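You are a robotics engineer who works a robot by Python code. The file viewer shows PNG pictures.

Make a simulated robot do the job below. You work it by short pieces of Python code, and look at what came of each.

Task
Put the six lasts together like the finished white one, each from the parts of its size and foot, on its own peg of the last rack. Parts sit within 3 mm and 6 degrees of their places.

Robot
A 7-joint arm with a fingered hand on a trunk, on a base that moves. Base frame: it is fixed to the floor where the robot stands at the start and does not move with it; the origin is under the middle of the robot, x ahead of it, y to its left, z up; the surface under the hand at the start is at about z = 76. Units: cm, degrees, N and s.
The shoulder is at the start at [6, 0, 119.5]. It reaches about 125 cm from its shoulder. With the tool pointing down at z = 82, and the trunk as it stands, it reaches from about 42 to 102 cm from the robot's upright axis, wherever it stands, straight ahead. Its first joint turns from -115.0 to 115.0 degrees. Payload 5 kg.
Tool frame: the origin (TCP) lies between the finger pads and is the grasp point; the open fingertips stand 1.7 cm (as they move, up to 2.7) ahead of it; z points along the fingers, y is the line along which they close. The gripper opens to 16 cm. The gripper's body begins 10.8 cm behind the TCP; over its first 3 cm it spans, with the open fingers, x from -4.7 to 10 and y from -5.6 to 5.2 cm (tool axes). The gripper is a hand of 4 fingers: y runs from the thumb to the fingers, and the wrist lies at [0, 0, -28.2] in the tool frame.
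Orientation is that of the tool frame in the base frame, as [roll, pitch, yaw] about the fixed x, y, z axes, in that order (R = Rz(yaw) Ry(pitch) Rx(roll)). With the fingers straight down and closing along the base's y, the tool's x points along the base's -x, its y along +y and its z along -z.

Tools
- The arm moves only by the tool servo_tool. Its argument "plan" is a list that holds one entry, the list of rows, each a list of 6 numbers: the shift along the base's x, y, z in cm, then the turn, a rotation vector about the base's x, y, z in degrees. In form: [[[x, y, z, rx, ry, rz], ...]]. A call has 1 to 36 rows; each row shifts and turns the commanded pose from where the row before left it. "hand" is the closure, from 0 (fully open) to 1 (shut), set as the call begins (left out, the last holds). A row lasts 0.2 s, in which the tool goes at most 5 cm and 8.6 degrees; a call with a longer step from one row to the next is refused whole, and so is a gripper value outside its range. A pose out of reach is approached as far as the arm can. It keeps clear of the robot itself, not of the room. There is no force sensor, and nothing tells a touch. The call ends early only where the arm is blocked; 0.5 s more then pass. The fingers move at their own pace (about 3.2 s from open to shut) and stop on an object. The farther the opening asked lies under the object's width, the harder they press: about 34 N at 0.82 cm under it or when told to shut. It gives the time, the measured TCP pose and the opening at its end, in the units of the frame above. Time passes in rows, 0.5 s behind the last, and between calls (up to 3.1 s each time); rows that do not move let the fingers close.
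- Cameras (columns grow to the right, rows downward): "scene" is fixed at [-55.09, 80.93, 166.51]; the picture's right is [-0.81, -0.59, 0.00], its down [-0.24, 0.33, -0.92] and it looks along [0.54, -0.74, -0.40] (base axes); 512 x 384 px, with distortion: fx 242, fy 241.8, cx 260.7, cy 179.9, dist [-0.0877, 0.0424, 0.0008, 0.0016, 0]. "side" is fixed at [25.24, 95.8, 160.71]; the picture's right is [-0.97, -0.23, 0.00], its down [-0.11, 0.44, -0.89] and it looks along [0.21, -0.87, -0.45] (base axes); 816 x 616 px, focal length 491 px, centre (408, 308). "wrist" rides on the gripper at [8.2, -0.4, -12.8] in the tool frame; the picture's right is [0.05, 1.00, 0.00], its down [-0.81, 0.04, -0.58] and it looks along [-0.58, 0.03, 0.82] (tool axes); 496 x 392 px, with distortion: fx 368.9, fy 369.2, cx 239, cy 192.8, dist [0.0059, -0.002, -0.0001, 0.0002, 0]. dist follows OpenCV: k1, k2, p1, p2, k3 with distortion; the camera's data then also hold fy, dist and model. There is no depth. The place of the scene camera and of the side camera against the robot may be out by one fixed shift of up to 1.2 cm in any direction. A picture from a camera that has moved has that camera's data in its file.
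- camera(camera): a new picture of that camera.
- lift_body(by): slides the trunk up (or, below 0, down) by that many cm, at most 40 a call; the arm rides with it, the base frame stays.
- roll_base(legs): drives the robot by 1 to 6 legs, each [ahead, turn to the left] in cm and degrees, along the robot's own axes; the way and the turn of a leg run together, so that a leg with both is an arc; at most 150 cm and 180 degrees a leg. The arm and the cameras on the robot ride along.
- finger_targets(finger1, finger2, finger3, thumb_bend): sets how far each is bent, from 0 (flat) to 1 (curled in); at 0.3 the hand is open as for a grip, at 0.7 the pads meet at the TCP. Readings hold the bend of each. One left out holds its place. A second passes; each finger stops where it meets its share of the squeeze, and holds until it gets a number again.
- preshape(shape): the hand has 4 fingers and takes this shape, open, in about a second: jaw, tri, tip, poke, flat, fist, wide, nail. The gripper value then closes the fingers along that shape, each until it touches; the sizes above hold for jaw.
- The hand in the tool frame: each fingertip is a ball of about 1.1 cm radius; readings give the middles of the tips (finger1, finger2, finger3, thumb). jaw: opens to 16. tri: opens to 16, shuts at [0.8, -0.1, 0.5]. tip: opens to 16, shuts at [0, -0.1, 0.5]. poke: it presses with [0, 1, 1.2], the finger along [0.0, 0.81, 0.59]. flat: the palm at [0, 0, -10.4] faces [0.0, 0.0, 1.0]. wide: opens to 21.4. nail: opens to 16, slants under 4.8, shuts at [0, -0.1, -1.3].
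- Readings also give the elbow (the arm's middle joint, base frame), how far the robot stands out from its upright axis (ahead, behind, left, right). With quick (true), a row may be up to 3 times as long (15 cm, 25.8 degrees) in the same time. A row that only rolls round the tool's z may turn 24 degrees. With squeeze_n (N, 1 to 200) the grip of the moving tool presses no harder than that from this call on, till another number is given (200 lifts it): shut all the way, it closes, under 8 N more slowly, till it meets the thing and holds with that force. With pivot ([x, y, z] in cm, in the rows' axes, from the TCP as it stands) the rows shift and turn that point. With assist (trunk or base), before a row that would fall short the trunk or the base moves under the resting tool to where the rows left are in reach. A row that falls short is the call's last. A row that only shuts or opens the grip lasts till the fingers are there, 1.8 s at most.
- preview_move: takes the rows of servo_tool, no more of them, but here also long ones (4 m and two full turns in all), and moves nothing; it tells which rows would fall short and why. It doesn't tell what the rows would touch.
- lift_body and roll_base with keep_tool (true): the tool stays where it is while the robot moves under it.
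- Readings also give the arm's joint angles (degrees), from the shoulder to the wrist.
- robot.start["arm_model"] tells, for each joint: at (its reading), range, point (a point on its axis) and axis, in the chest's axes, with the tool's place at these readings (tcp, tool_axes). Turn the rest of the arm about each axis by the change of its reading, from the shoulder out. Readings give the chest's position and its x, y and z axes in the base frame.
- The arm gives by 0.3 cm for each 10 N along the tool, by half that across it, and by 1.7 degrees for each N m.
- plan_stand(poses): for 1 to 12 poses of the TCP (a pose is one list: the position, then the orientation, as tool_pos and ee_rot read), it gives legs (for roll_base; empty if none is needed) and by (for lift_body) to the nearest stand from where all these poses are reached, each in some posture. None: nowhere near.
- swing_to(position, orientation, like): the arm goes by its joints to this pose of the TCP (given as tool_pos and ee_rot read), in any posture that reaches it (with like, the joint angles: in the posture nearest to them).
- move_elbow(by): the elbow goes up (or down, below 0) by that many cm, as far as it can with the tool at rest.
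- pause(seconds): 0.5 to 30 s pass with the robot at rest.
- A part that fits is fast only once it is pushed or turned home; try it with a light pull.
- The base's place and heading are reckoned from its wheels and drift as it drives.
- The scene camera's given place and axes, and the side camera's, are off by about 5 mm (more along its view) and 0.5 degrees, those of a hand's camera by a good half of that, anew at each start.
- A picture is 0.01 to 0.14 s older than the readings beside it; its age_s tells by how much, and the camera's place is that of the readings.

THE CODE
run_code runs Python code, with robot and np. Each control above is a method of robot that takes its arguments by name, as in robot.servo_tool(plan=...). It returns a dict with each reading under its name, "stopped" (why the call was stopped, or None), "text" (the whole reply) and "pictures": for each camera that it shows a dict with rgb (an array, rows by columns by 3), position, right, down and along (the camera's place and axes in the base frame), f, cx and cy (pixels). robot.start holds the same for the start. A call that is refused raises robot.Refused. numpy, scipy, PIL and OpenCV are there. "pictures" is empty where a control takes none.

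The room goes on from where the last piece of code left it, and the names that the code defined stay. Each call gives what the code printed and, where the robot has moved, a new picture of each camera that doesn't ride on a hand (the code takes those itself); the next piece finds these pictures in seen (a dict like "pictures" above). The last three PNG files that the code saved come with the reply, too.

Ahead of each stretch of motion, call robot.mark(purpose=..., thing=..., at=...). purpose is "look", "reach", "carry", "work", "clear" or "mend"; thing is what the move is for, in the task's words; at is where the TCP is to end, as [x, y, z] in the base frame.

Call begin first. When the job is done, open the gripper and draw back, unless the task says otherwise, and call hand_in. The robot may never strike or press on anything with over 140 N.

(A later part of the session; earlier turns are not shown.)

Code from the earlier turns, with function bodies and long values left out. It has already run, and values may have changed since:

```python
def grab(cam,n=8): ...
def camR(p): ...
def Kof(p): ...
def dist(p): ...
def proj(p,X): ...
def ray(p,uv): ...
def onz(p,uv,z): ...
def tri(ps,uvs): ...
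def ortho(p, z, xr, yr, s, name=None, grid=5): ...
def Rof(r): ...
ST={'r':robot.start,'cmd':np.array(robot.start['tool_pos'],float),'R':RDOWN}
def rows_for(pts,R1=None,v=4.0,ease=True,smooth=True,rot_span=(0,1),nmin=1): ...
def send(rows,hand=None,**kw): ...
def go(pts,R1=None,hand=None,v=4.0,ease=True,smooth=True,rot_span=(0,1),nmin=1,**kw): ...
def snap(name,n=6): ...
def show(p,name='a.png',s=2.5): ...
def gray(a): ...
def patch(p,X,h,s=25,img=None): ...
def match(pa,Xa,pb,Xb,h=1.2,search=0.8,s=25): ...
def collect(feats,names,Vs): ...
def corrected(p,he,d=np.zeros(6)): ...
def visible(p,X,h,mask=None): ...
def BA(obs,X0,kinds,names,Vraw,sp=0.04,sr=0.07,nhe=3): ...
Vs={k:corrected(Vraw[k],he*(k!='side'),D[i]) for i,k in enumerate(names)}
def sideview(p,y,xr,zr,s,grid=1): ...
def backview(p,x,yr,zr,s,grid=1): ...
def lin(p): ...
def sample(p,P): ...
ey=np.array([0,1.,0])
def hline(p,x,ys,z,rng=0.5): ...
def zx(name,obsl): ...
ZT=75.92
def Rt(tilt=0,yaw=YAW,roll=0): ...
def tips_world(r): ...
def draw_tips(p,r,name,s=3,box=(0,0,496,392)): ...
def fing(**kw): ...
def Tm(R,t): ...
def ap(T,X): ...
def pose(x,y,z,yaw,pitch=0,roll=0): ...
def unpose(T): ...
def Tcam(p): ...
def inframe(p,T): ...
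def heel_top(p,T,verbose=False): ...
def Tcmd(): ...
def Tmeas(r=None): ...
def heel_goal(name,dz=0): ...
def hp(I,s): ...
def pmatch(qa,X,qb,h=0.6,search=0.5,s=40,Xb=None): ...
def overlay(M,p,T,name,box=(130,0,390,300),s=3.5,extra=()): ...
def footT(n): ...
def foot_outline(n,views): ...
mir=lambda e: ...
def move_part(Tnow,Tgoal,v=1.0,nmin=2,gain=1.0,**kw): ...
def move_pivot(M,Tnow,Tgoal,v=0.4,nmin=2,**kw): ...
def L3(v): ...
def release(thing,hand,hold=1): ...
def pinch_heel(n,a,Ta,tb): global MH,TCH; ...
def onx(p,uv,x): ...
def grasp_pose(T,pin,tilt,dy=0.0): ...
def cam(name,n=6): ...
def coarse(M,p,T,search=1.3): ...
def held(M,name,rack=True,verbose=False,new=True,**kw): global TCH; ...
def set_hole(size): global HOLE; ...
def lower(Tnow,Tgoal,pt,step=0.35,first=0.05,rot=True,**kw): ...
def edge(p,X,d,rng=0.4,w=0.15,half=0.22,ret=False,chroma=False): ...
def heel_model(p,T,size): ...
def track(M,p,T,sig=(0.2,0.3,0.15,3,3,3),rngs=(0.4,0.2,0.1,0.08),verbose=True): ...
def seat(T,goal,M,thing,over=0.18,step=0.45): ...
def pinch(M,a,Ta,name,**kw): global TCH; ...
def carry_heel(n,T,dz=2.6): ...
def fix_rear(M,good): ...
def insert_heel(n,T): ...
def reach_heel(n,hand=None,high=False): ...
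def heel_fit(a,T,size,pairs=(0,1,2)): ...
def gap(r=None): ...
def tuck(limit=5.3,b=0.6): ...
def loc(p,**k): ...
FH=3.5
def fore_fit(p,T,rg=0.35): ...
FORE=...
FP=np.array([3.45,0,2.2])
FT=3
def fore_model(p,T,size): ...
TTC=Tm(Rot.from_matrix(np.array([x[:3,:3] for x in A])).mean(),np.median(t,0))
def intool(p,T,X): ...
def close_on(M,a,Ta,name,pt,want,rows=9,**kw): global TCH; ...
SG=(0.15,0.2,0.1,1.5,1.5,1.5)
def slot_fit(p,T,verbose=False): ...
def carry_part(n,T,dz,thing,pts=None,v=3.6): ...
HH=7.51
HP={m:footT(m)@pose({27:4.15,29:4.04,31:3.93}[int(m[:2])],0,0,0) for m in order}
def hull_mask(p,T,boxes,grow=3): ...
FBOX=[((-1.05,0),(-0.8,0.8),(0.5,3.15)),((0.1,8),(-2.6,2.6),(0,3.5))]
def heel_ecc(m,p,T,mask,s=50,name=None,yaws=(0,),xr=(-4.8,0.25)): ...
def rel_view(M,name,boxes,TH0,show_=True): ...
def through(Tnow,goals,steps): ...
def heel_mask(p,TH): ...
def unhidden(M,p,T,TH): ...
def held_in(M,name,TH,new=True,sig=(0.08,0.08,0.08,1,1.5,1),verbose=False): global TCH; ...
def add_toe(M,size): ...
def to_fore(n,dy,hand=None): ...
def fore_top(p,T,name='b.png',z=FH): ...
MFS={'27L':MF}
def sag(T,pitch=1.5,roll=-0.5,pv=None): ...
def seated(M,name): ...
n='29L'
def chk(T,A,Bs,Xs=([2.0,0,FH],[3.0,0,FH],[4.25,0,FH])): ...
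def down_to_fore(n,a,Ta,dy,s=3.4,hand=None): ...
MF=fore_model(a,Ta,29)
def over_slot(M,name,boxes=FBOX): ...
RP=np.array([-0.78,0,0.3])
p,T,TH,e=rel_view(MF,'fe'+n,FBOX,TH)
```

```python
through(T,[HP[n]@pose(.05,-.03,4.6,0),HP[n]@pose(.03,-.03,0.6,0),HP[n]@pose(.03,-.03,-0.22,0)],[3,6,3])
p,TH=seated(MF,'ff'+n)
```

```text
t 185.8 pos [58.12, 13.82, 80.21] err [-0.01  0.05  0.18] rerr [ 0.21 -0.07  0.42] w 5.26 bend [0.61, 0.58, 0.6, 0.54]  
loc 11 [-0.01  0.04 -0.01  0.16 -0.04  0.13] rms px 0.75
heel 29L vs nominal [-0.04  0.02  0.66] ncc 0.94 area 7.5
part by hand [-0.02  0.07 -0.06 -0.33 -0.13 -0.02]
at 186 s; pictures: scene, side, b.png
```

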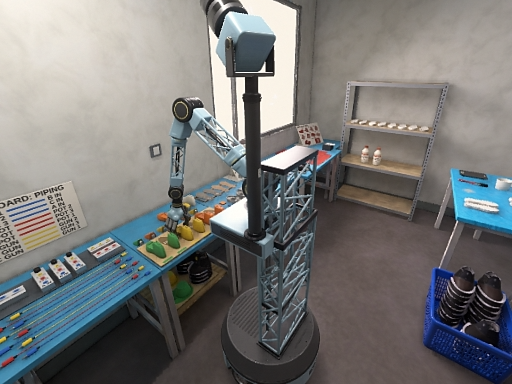

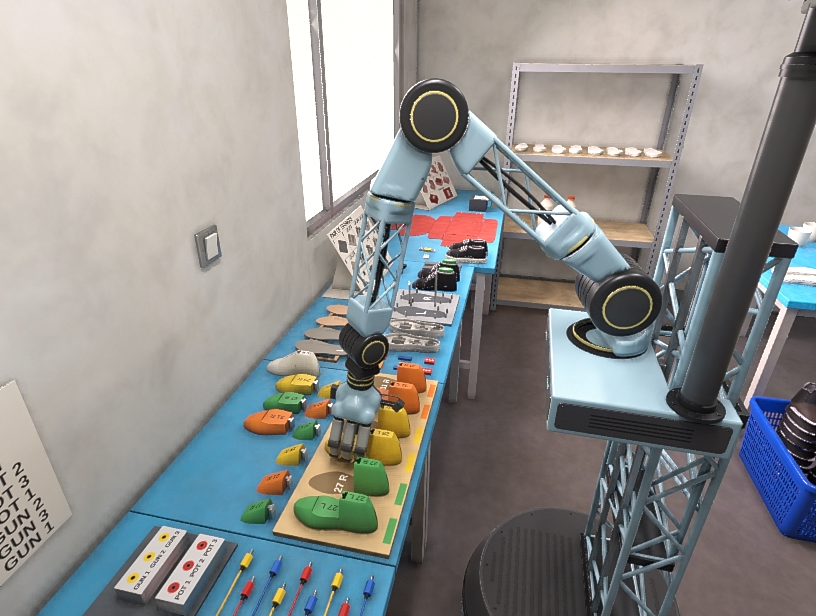

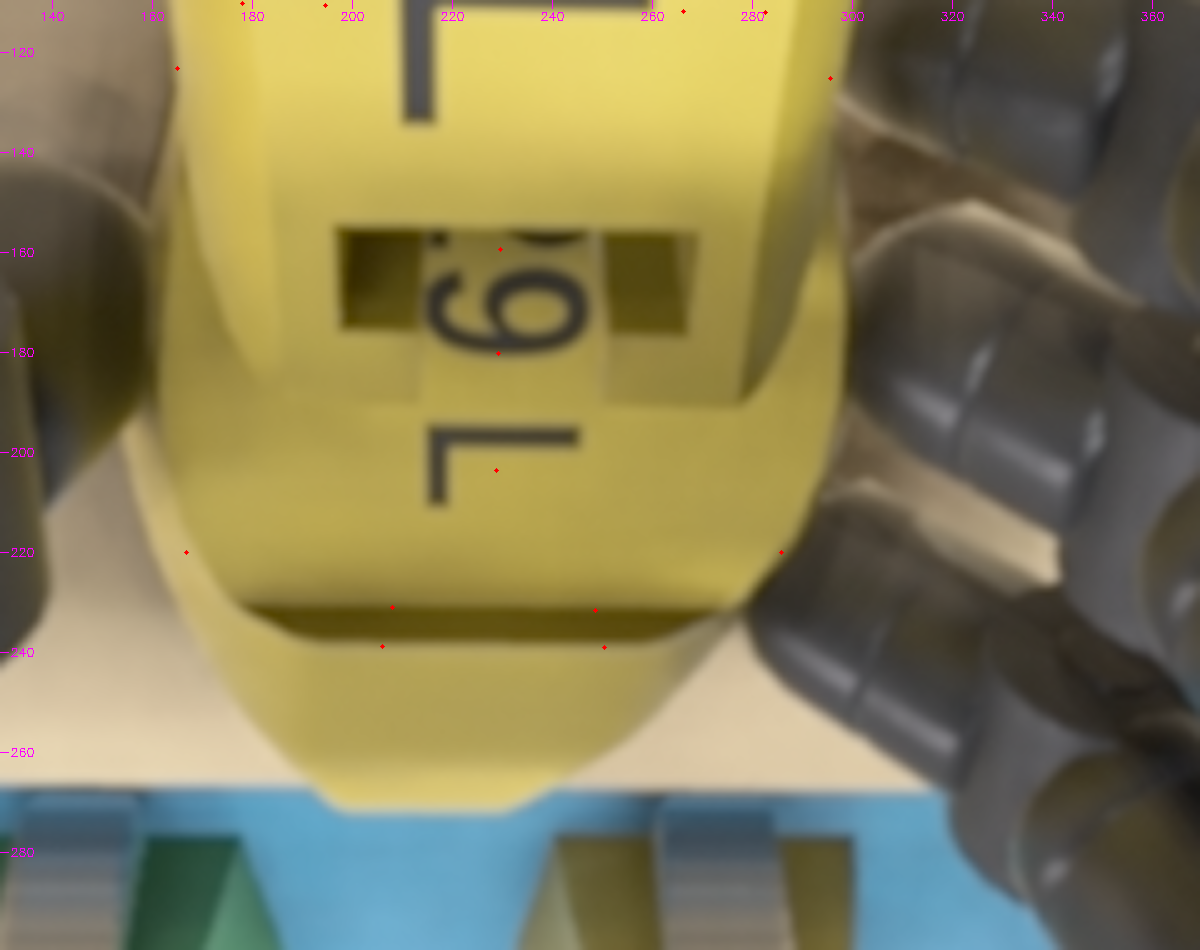

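```python
def toolpt(p,uv,x):
    q=inframe(p,Tcam(p)@np.linalg.inv(TTC)); d=ray(q,uv)[0]; c=q['position']; return c+d*(x-c[0])/d[0]
aa=Vs['fa29L']
for nm,uv,x in (('f1 dip',(432,108),4.0),('f1 dip out',(467,117),4.0),('f1 pip in',(483,162),4.0),('th dip',(87,174),1.0),('th dip out',(49,181),1.0),('th pip in',(26,237),1.0)):
    print(nm,toolpt(aa,uv,x))
aa=Vs['ff29L']; show(aa,'a.png'); print(ST['r']['fingertips'])
```

```text
f1 dip [ 4.    5.59 -2.11]
f1 dip out [ 4.    6.38 -2.68]
f1 pip in [ 4.    5.41 -5.32]
th dip [ 1.   -5.39 -2.  ]
th dip out [ 1.   -6.47 -2.52]
th pip in [ 1.   -5.97 -5.24]
[[3.06, 2.76, 0.6], [-0.04, 3.49, 0.62], [-2.95, 3.04, 0.64], [0.0, -4.4, 0.47]]
at 186 s; pictures: a.png
```

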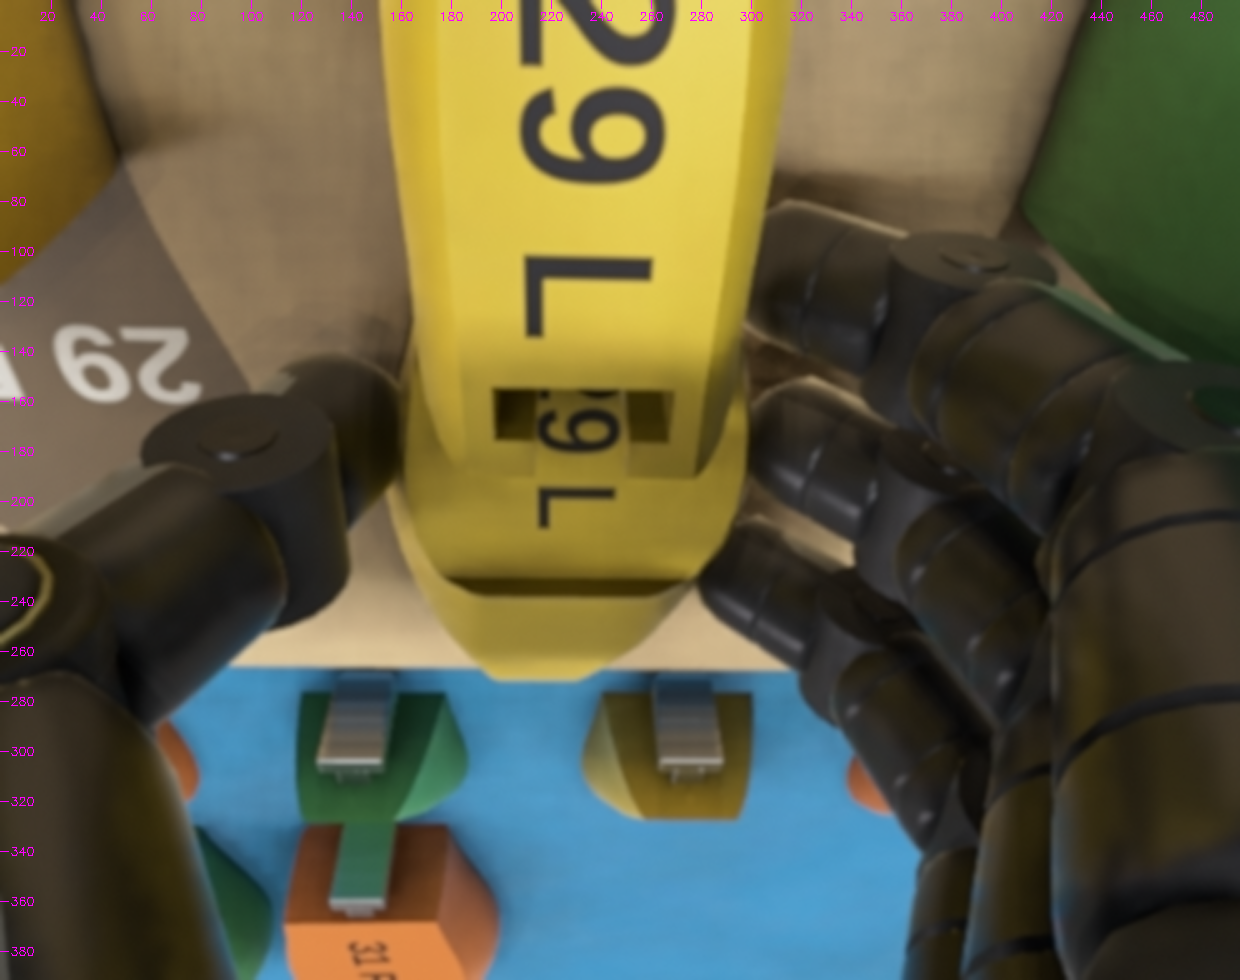

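```python
r=release('forepart 29 L',0.585); print(r['fingertips'])
p,TH=seated(MF,'relF'+n)
def to_fore(n,dy,hand=None,side=0.0,off=(-0.15,-0.3)):
    T0=pose(FORE[n][0]+0.0,FORE[n][1]+off[1],ZT,1.7); g,R=grasp_pose(T0,FP,FT,dy); c=ST['cmd'].copy(); pre=g+[off[0],0,3.4]
    robot.mark(purpose='reach',thing='forepart '+n[:2]+' '+n[2],at=L3(g))
    u=(pre-c)*[1,1,0]; u/=np.linalg.norm(u)
    r=go([c+[0.05,side,0.8],c+[0.3,side,4.2],np.r_[c[0]+3.5,c[1]+3*u[1],86.5],np.r_[(pre-4*u)[:2],85.5],pre+[0,0,1.0],pre],R,hand=hand,v=4.0,rot_span=(0.2,0.85))
    a=cam('pre'+n); Ta,w=fore_fit(a,T0); print(unpose(Ta),w,r['fingertips']); fore_top(a,Ta,'c.png'); print('in tool',intool(a,Ta,FP)); return a,Ta
n='31R'
a,Ta=to_fore(n,0.35,side=-0.3)
```

```text
t 187.3 pos [58.21, 13.71, 79.91] err [ 0.08 -0.06 -0.12] rerr [ 0.01 -0.08  0.3 ] w 6.97 bend [0.54, 0.53, 0.53, 0.52]  
[[3.03, 4.38, 0.53], [0.02, 4.33, 0.62], [-3.04, 4.48, 0.6], [0.02, -4.87, 0.37]]
loc 11 [ 0.06  0.08 -0.04 -0.04 -0.01 -0.01] rms px 0.66
heel 29L vs nominal [0.   0.05 0.53] ncc 0.94 area 7.8
part by hand [-0.05 -0.05 -0.47 -0.48 -0.11 -0.47]
t 190.0 pos [81.78, 8.16, 81.98] err [ 0.22 -0.25 -0.14] rerr [-0.01  0.2   0.1 ] w 6.73 bend [0.54, 0.53, 0.53, 0.53]  
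[78.38  8.1  75.92  2.14  0.    0.  ] 1.83796297640502 [[3.03, 4.38, 0.53], [0.02, 4.33, 0.62], [-3.04, 4.48, 0.6], [-0.01, -4.68, 0.39]]
in tool [0.11 0.23 3.88]
at 190 s; pictures: scene, side, b.png, c.png
```

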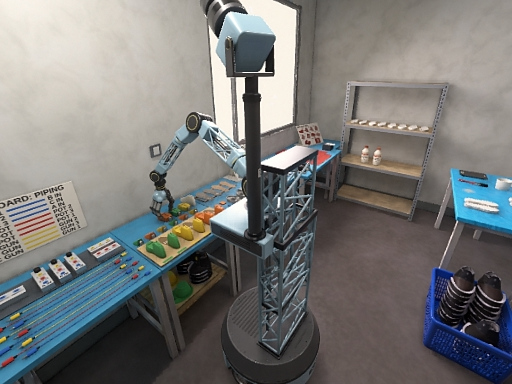

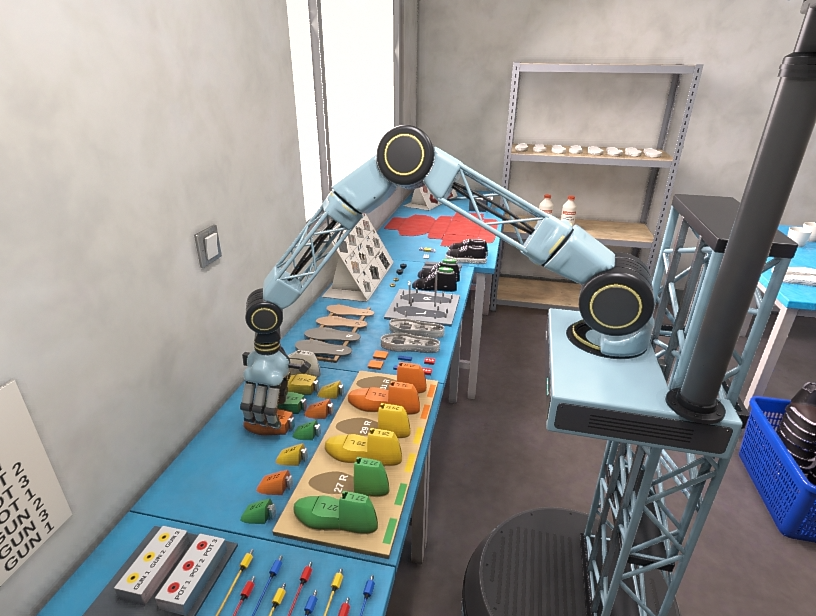

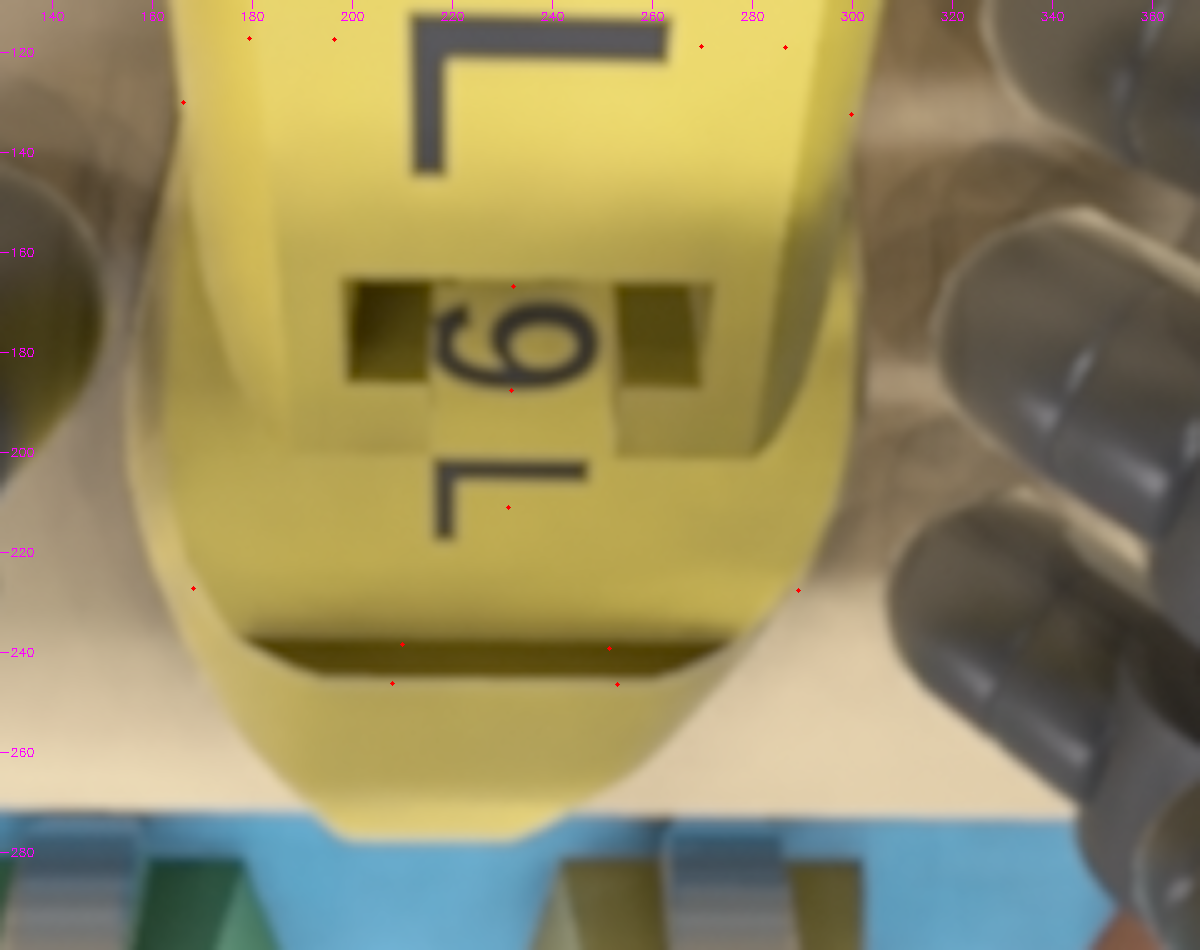

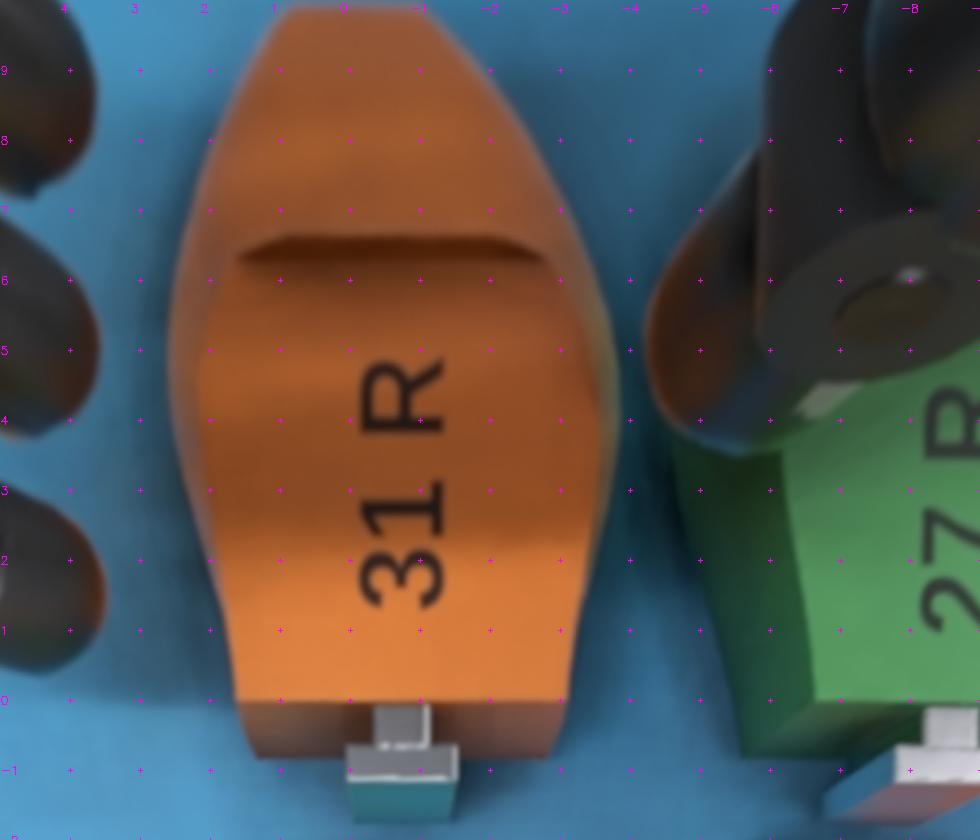

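```python
Ta,w=fore_fit(a,Ta@pose(0,-0.75,0,0)); print(unpose(Ta),w,intool(a,Ta,FP))
fore_top(a,Ta,'c.png'); q=inframe(a,Ta)
for x in (0.5,2.5,3.35): print(x,edge(q,[x,-(2.35+0.16*x),FH],-ey,0.3,0.1,0.1)[1],edge(q,[x,-(5.85-0.13*x),FH],-ey,0.3,0.1,0.1)[1])
```

```text
[78.41  7.36 75.92  2.23  0.    0.  ] 1.6198424380007472 [ 0.11 -0.51  3.88]
0.5 -2.376038260801157 -5.862097968132272
2.5 -2.70139319120605 -5.55734124512966
3.35 -2.7995855393224396 -5.448976156202247
at 190 s; pictures: c.png
```

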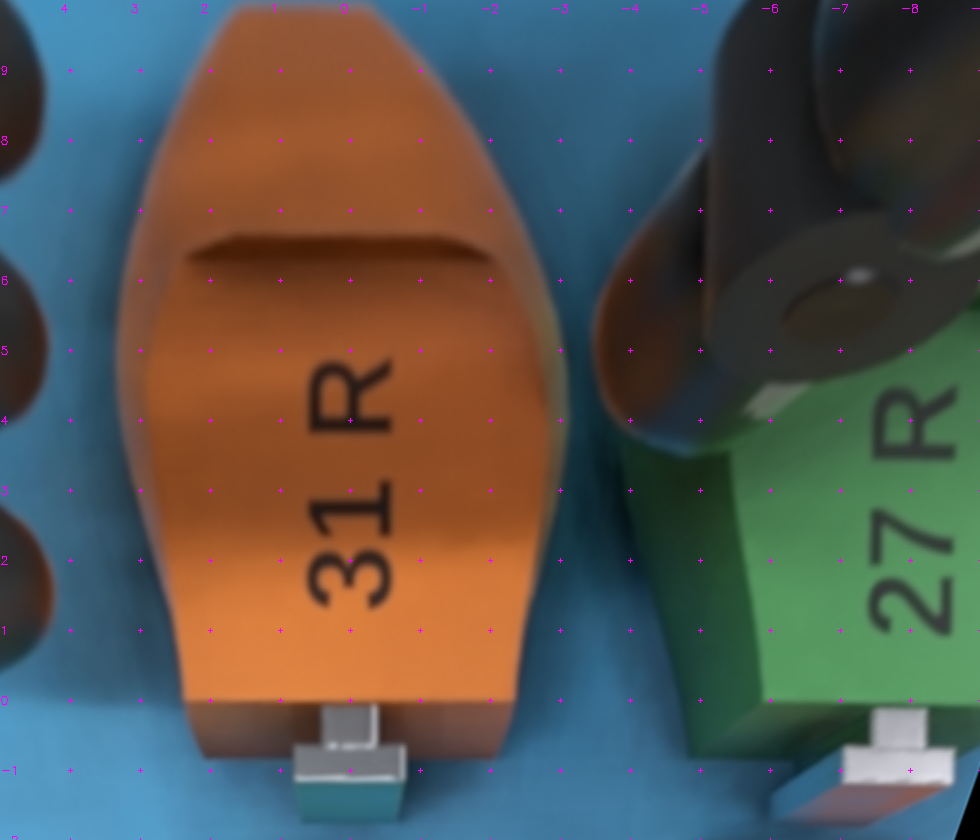

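```python
def down_to_fore(n,a,Ta,dy,s=3.4,hand=None,slant=0.0):
    Tt=Tcam(a)@np.linalg.inv(TTC)   # the tool, as the picture has it
    g,R=grasp_pose(Ta,np.array([s,0,2.2]),FT,dy); d=g-Tt[:3,3]; d[2]=g[2]-ST['cmd'][2]
    d[:2]+=0.4*(np.array(ST['r']['tool_pos'])-ST['cmd']-[0.13,0.03,0])[:2]; print(d)
    rv=(R*ST['R'].inv()).as_rotvec(degrees=True); h=d[2]+0.4
    r=send([[d[0],d[1],-0.4,*rv]]+[[0,slant*k,h*f,0,0,0] for f,k in ((0.3,0),(0.3,0.1),(0.25,0.55),(0.15,0.35))],hand=hand); print(r['fingertips'])
    a=cam('fa'+n); T,w=fore_fit(a,Ta@pose(0,slant*0.5,0,0)); print(unpose(T),w,'in tool',intool(a,T,FP))
    return a,T
a,Ta=down_to_fore(n,a,Ta,0.58,s=3.35,slant=0.3)
show(a,'a.png')
```

```text
[-0.02 -0.05 -3.4 ]
t 191.4 pos [81.73, 8.59, 78.7] err [ 0.2  -0.07 -0.02] rerr [-0.2  -0.01  0.06] w 6.72 bend [0.54, 0.53, 0.53, 0.53]  
[[3.03, 4.38, 0.53], [0.02, 4.33, 0.62], [-3.04, 4.48, 0.6], [-0.01, -4.68, 0.39]]
[78.45  7.86 75.92  0.31  0.    0.  ] 1.6679065193667186 in tool [-0.13 -0.69  0.6 ]
at 191 s; pictures: scene, side, a.png
```

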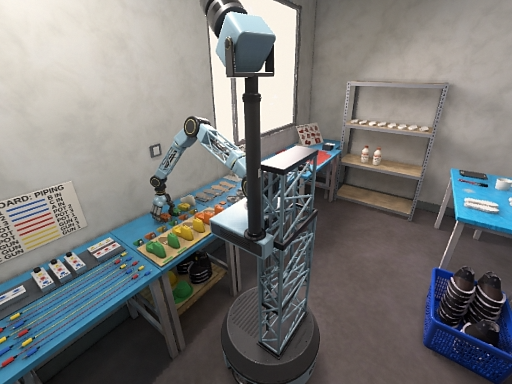

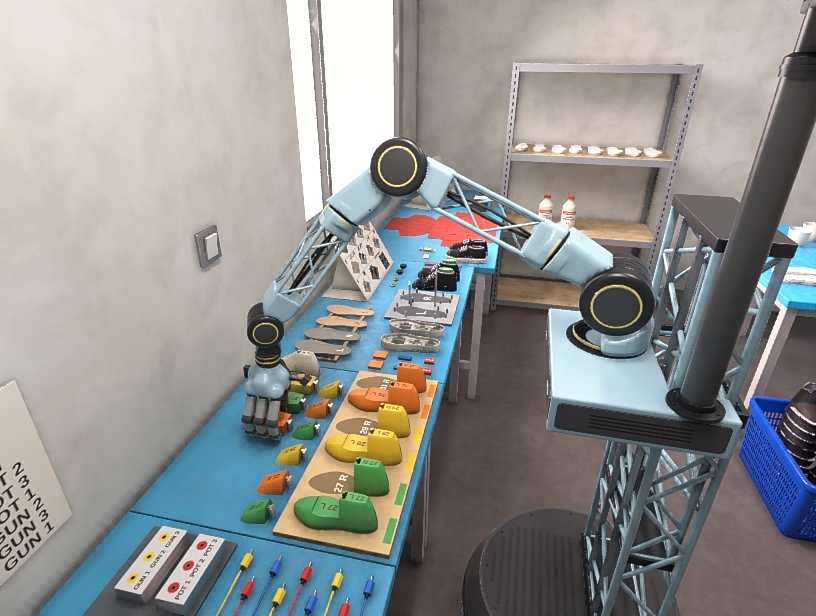

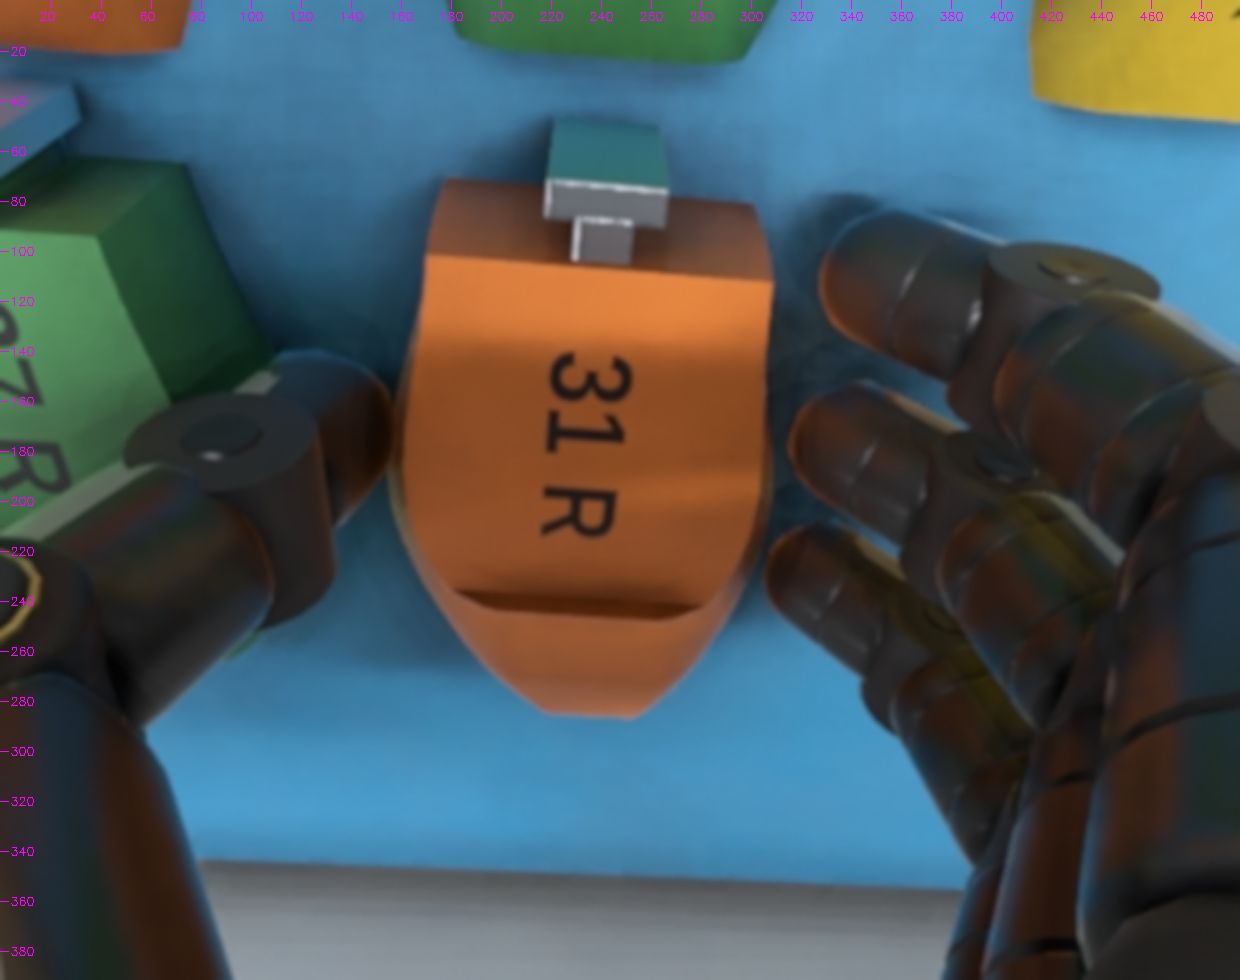

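```python
MF=fore_model(a,Ta,31); add_toe(MF,31); MFS[n]=MF
overlay(MF,a,Ta,'a.png')
pt=intool(a,Ta,[0,0,2.0]); print(pt)
p,T=close_on(MF,a,Ta,'fb'+n,[0,0,2.0],[3.42,pt[1],0])
overlay(MF,p,T,'b.png'); print(MF['fit'])
```

```text
[ 3.32 -0.57  0.62]
centre [0.1 0.  0. ]
t 193.4 pos [81.73, 8.57, 78.72] err [ 0.1 -0.1  0. ] rerr [0.1  0.   0.08] w 5.65 bend [0.6, 0.57, 0.56, 0.54]  
[[2.95, 3.13, 0.62], [0.06, 3.69, 0.61], [-3.1, 3.9, 0.66], [0.03, -4.43, 0.4]]
part [78.59  7.86 75.82  1.23 -0.05  0.78] in-hand change [ 0.14 -0.01  0.  ] [0.94 0.02 0.57]
(3, 0.5483531006382236)
at 193 s; pictures: scene, side, a.png, b.png
```

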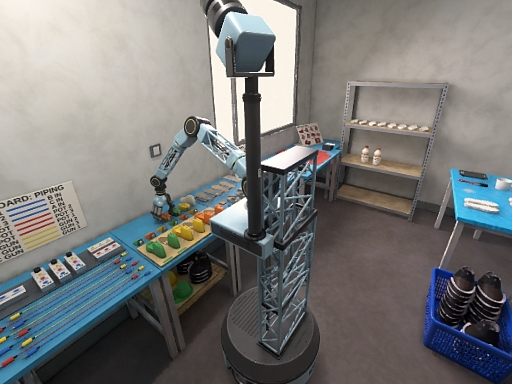

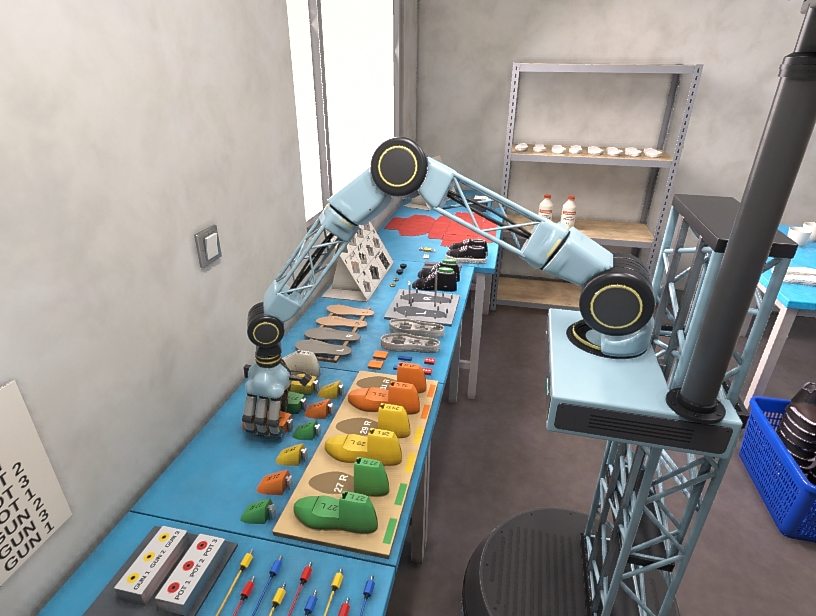

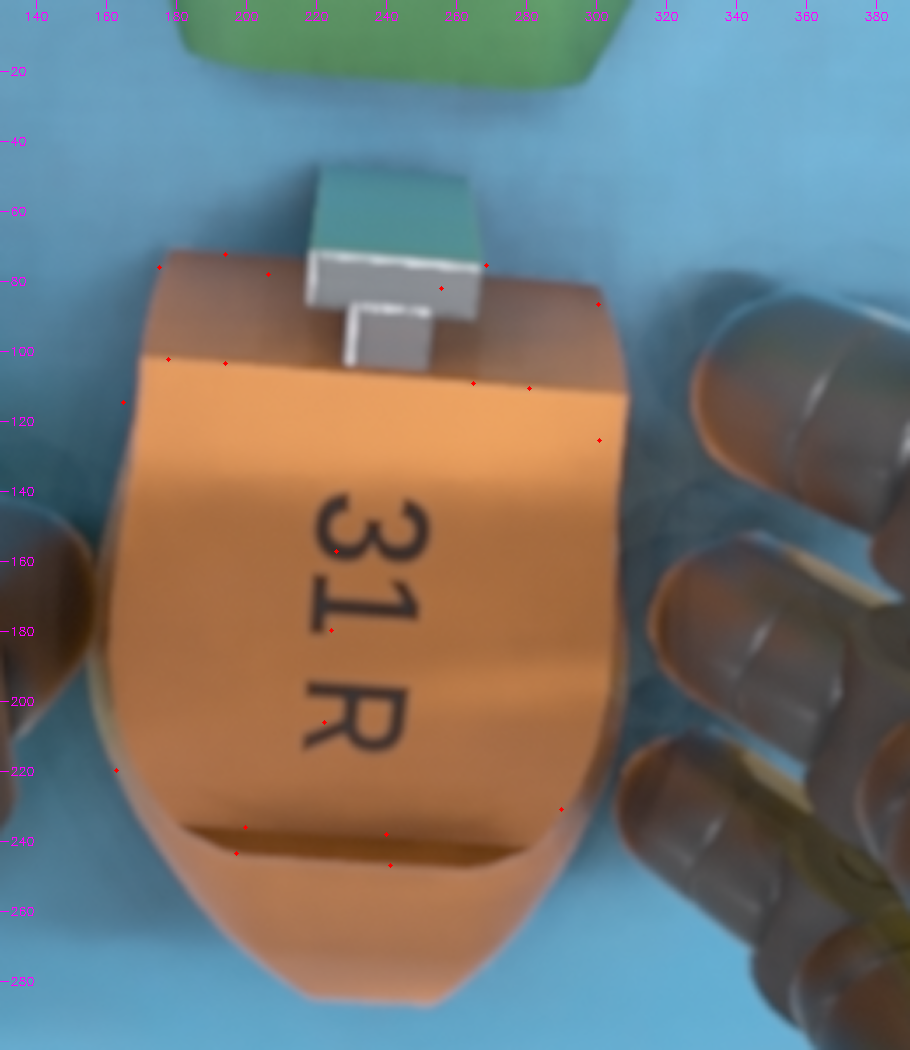

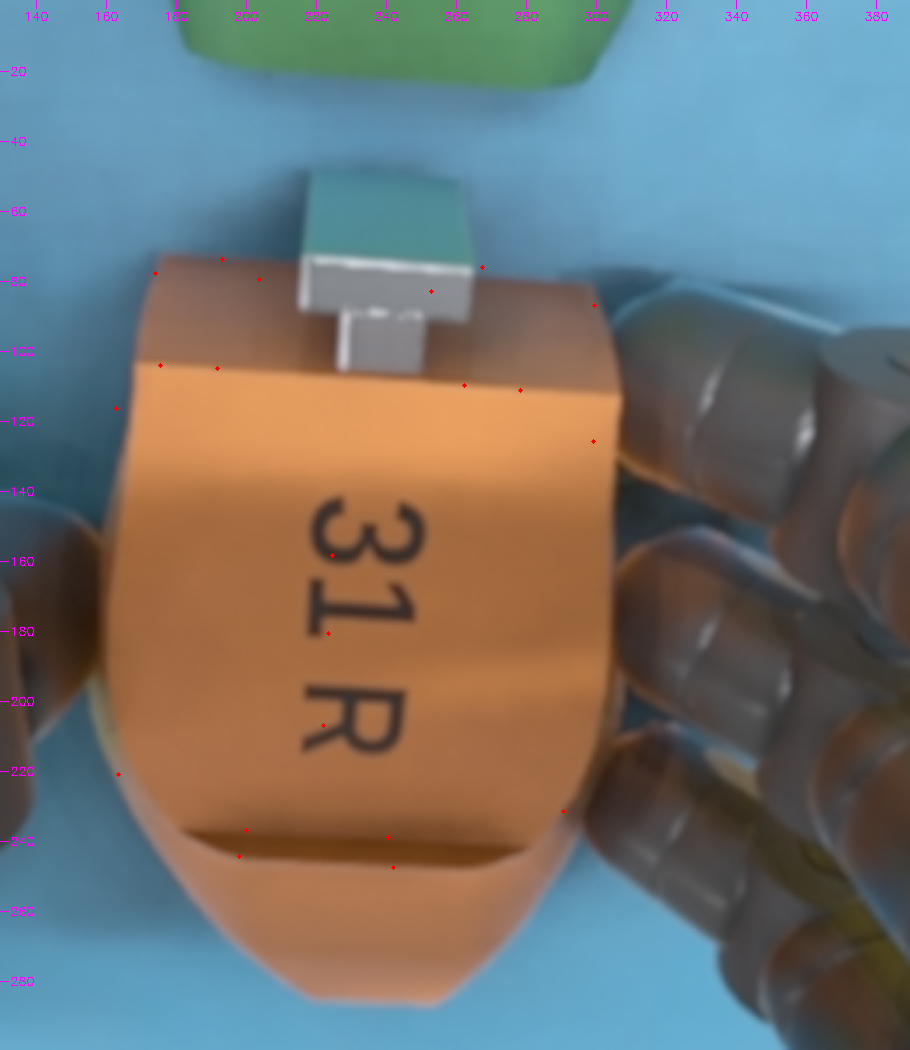

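```python
Ta,w=fore_fit(a,Ta@pose(0,0.38,0,0)); print(unpose(Ta),w,intool(a,Ta,FP))
MF=fore_model(a,Ta,31); add_toe(MF,31); MFS[n]=MF
TCH=np.linalg.inv(Tcam(a))@Ta
p,T=held(MF,'fb'+n,new=False,sig=SG); overlay(MF,p,T,'b.png'); print(MF['fit'],intool(p,T,FP))
```

```text
[78.45  8.21 75.92  0.24  0.    0.  ] 1.6217764888448931 [-0.14 -0.34  0.6 ]
part [78.59  8.15 75.81  0.78 -0.05 -0.46] in-hand change [ 0.05 -0.04 -0.01] [ 0.56  0.02 -0.66]
(3, 0.229304948803782) [-0.19 -0.39  0.61]
at 193 s; pictures: b.png
```

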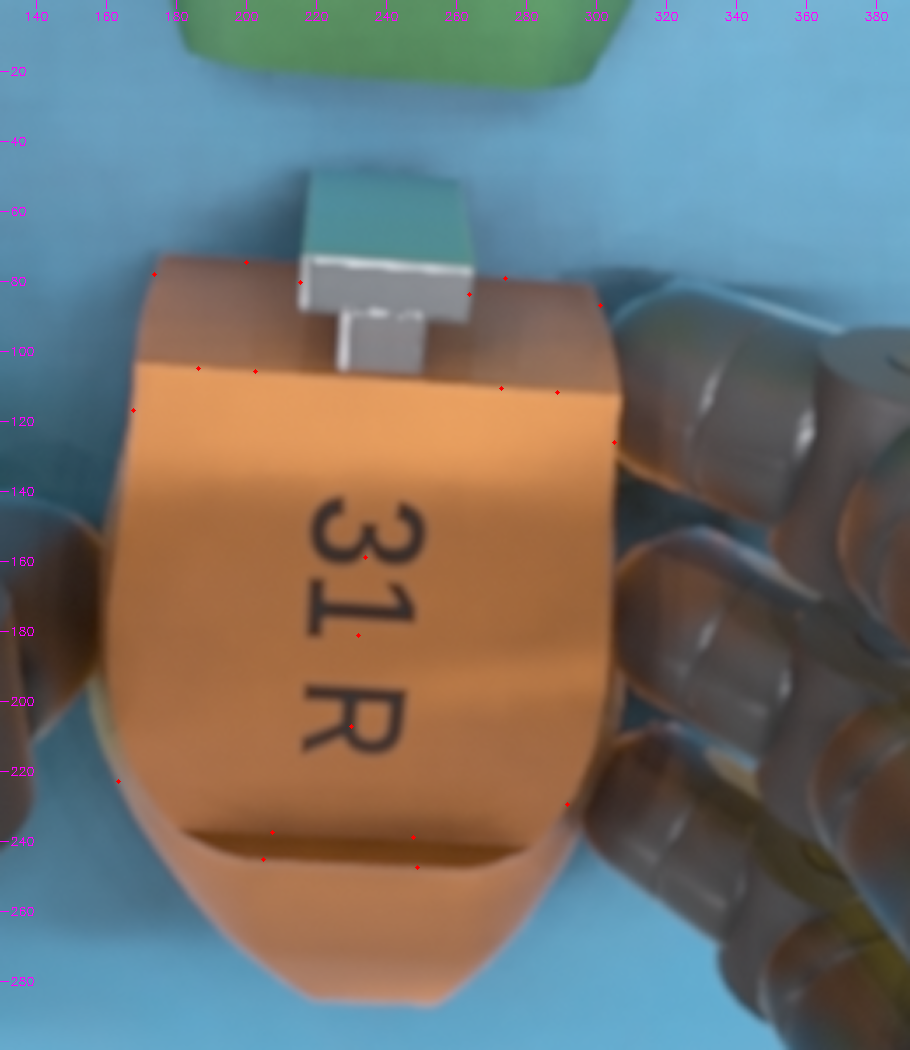

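```python
carry_part(n,sag(T,2.4,-0.6),HH+0.55,'forepart 31 R')
p,T,TH=over_slot(MF,'fc'+n)
```

```text
t 196.9 pos [58.72, -14.82, 88.32] err [ 0.26  0.06 -0.02] rerr [ 0.2  -0.01  0.27] w 5.6 bend [0.6, 0.57, 0.57, 0.54]  
[[2.95, 3.13, 0.62], [0.06, 3.69, 0.61], [-3.08, 3.68, 0.56], [0.03, -4.43, 0.4]]
loc 6 [ 0.   -0.06 -0.01 -0.07  0.   -0.02] rms px 0.06
part [ 55.45 -15.42  85.47   1.55   0.19  -0.34] in-hand change [-0.01  0.   -0.02] [ 0.14  2.78 -0.93]
part [ 55.45 -15.42  85.47   1.55   0.19  -0.34] in-hand change [-0. -0.  0.] [-0.  0. -0.]
(3, 0.5570771564912729)
heel 31R vs nominal [-0.01  0.03  0.86] ncc 0.96 area 2.8
rel [ 0.02 -0.07  8.09 -0.48  0.19 -0.34]
at 197 s; pictures: scene, side, b.png
```

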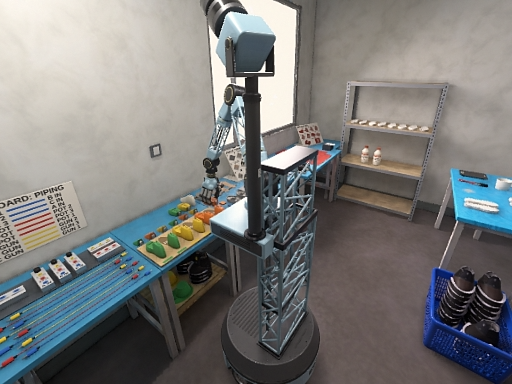

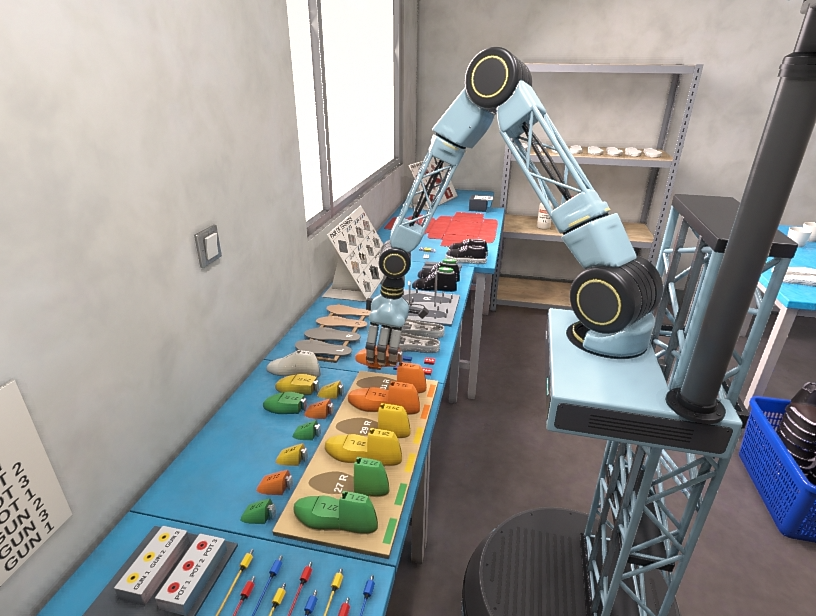

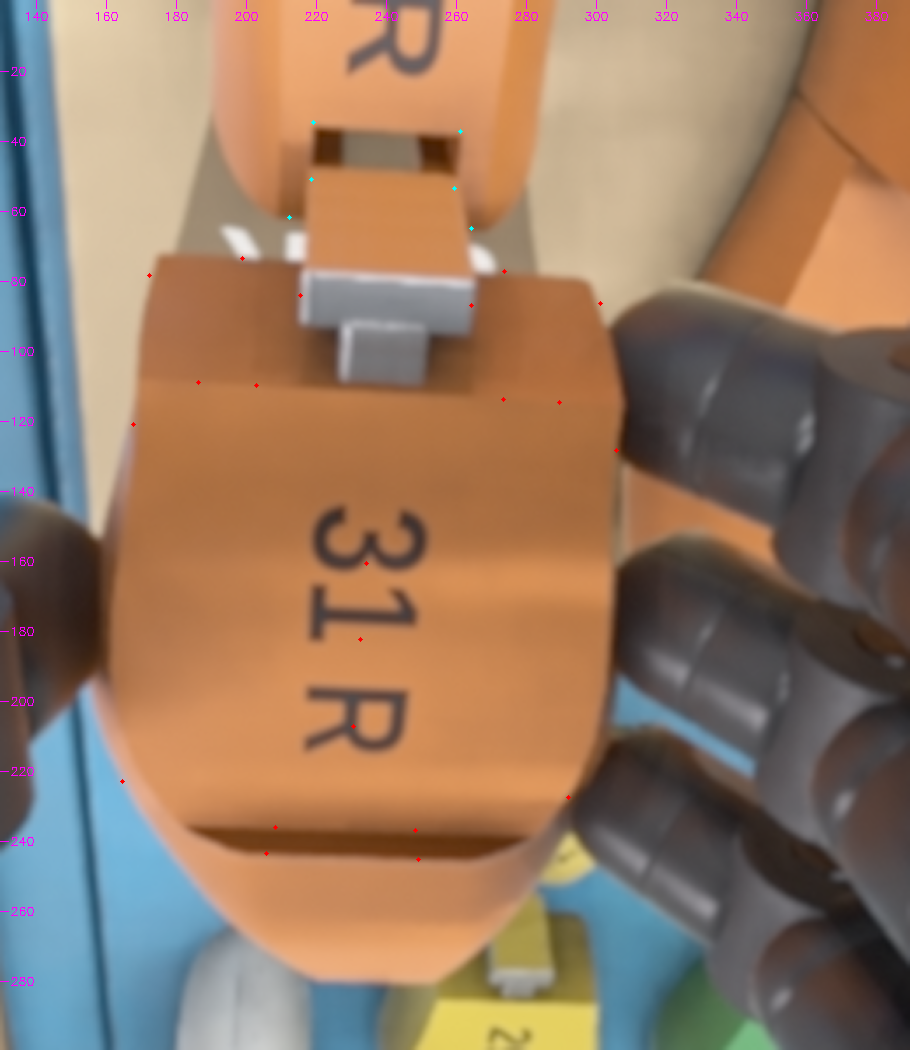

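```python
robot.mark(purpose='work',thing='forepart 31 R',at=L3(ST['cmd']-[0,0,HH+0.6]))
lower(T,TH@pose(0.02,-0.01,HH-1.1,0),RP,step=0.33,rot=False)
p,T,TH,e=rel_view(MF,'fe'+n,FBOX,TH)
```

```text
shift [-0.    0.05 -1.68] turn [0. 0. 0.]
t 198.3 pos [58.62, -14.74, 86.5] err [ 0.17  0.09 -0.16] rerr [0.2  0.09 0.27] w 5.6 bend [0.6, 0.57, 0.57, 0.54]  
loc: few 2
part [ 55.5  -15.23  83.73   1.58   0.34  -0.39] in-hand change [ 0.01 -0.   -0.01] [ 0.06  0.02 -0.11]
heel 31R vs nominal [0.01 0.12 1.33] ncc 0.98 area 3.1
rel [ 0.04  0.03  6.35 -0.91  0.34 -0.39] fit (3, 0.4450049848838763)
at 198 s; pictures: scene, side, b.png
```

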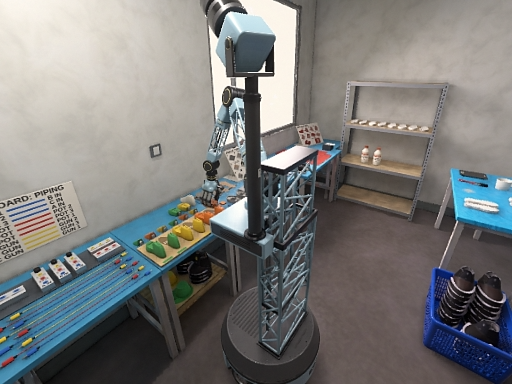

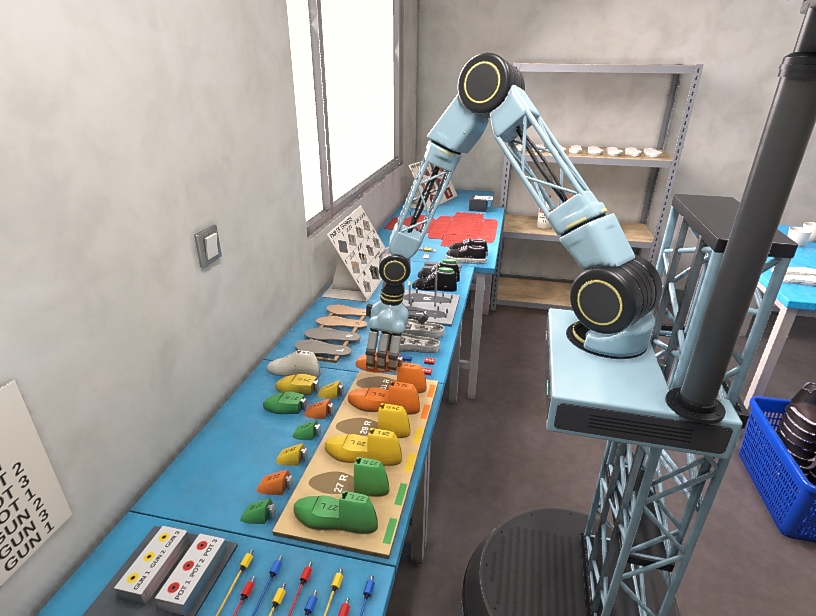

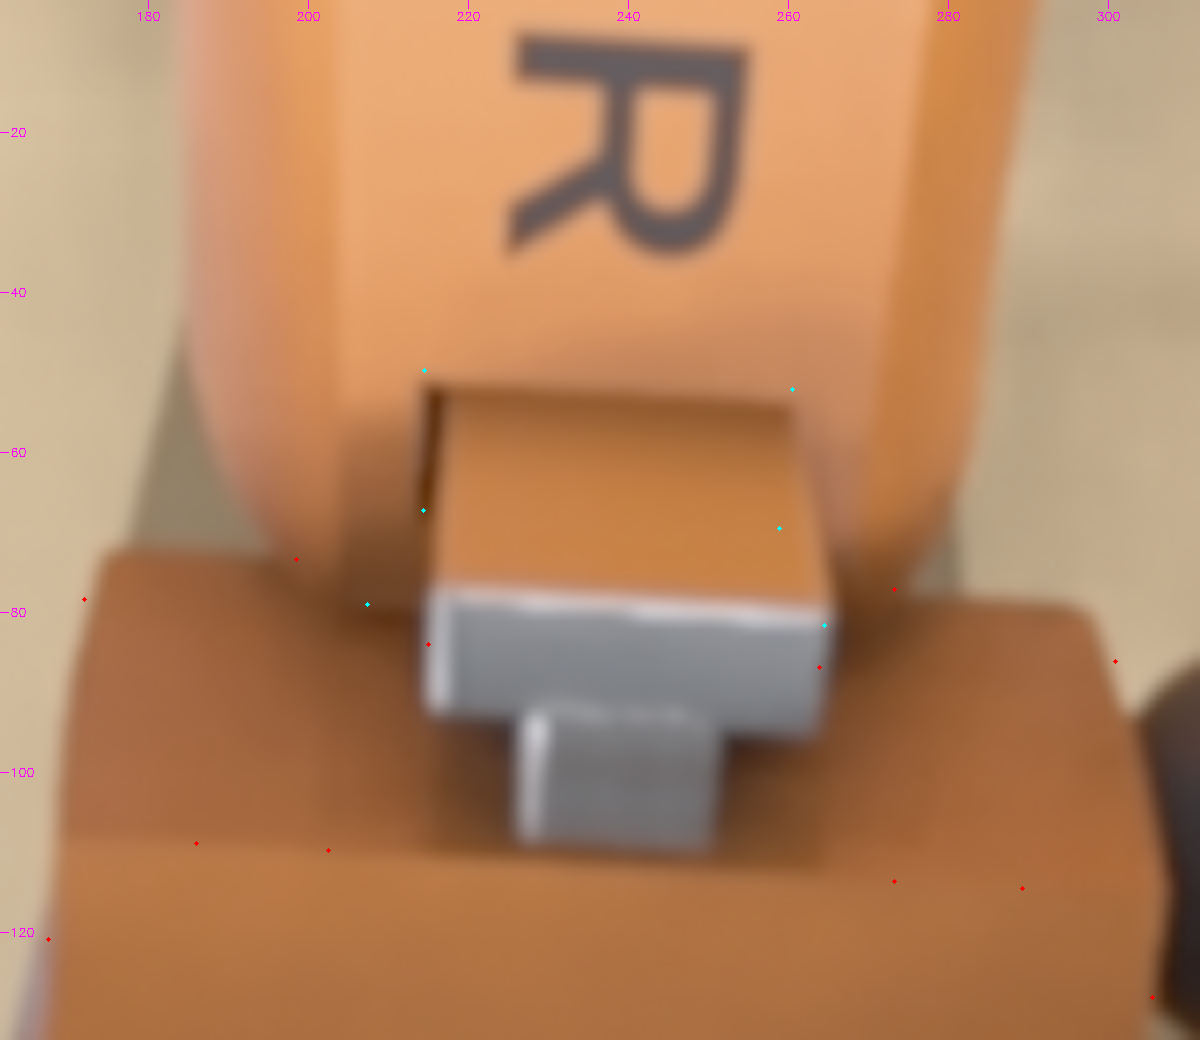

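```python
through(T,[HP[n]@pose(.03,0.03,4.6,0),HP[n]@pose(.03,0.0,0.6,0),HP[n]@pose(.03,0.0,-0.22,0)],[3,6,3])
p,TH=seated(MF,'ff'+n); show(p,'a.png'); print(ST['r']['fingertips'])
```

```text
t 201.0 pos [58.65, -15.06, 80.17] err [ 0.24 -0.04  0.06] rerr [ 0.12 -0.17  0.12] w 5.6 bend [0.6, 0.57, 0.57, 0.54]  
loc: few 4
heel 31R vs nominal [-0.06  0.06  0.06] ncc 0.92 area 7.6
part by hand [ 0.03 -0.04 -0.09 -0.2  -0.14  0.16]
[[2.95, 3.13, 0.62], [0.06, 3.69, 0.61], [-3.08, 3.68, 0.56], [0.03, -4.43, 0.4]]
at 201 s; pictures: scene, side, b.png, a.png
```

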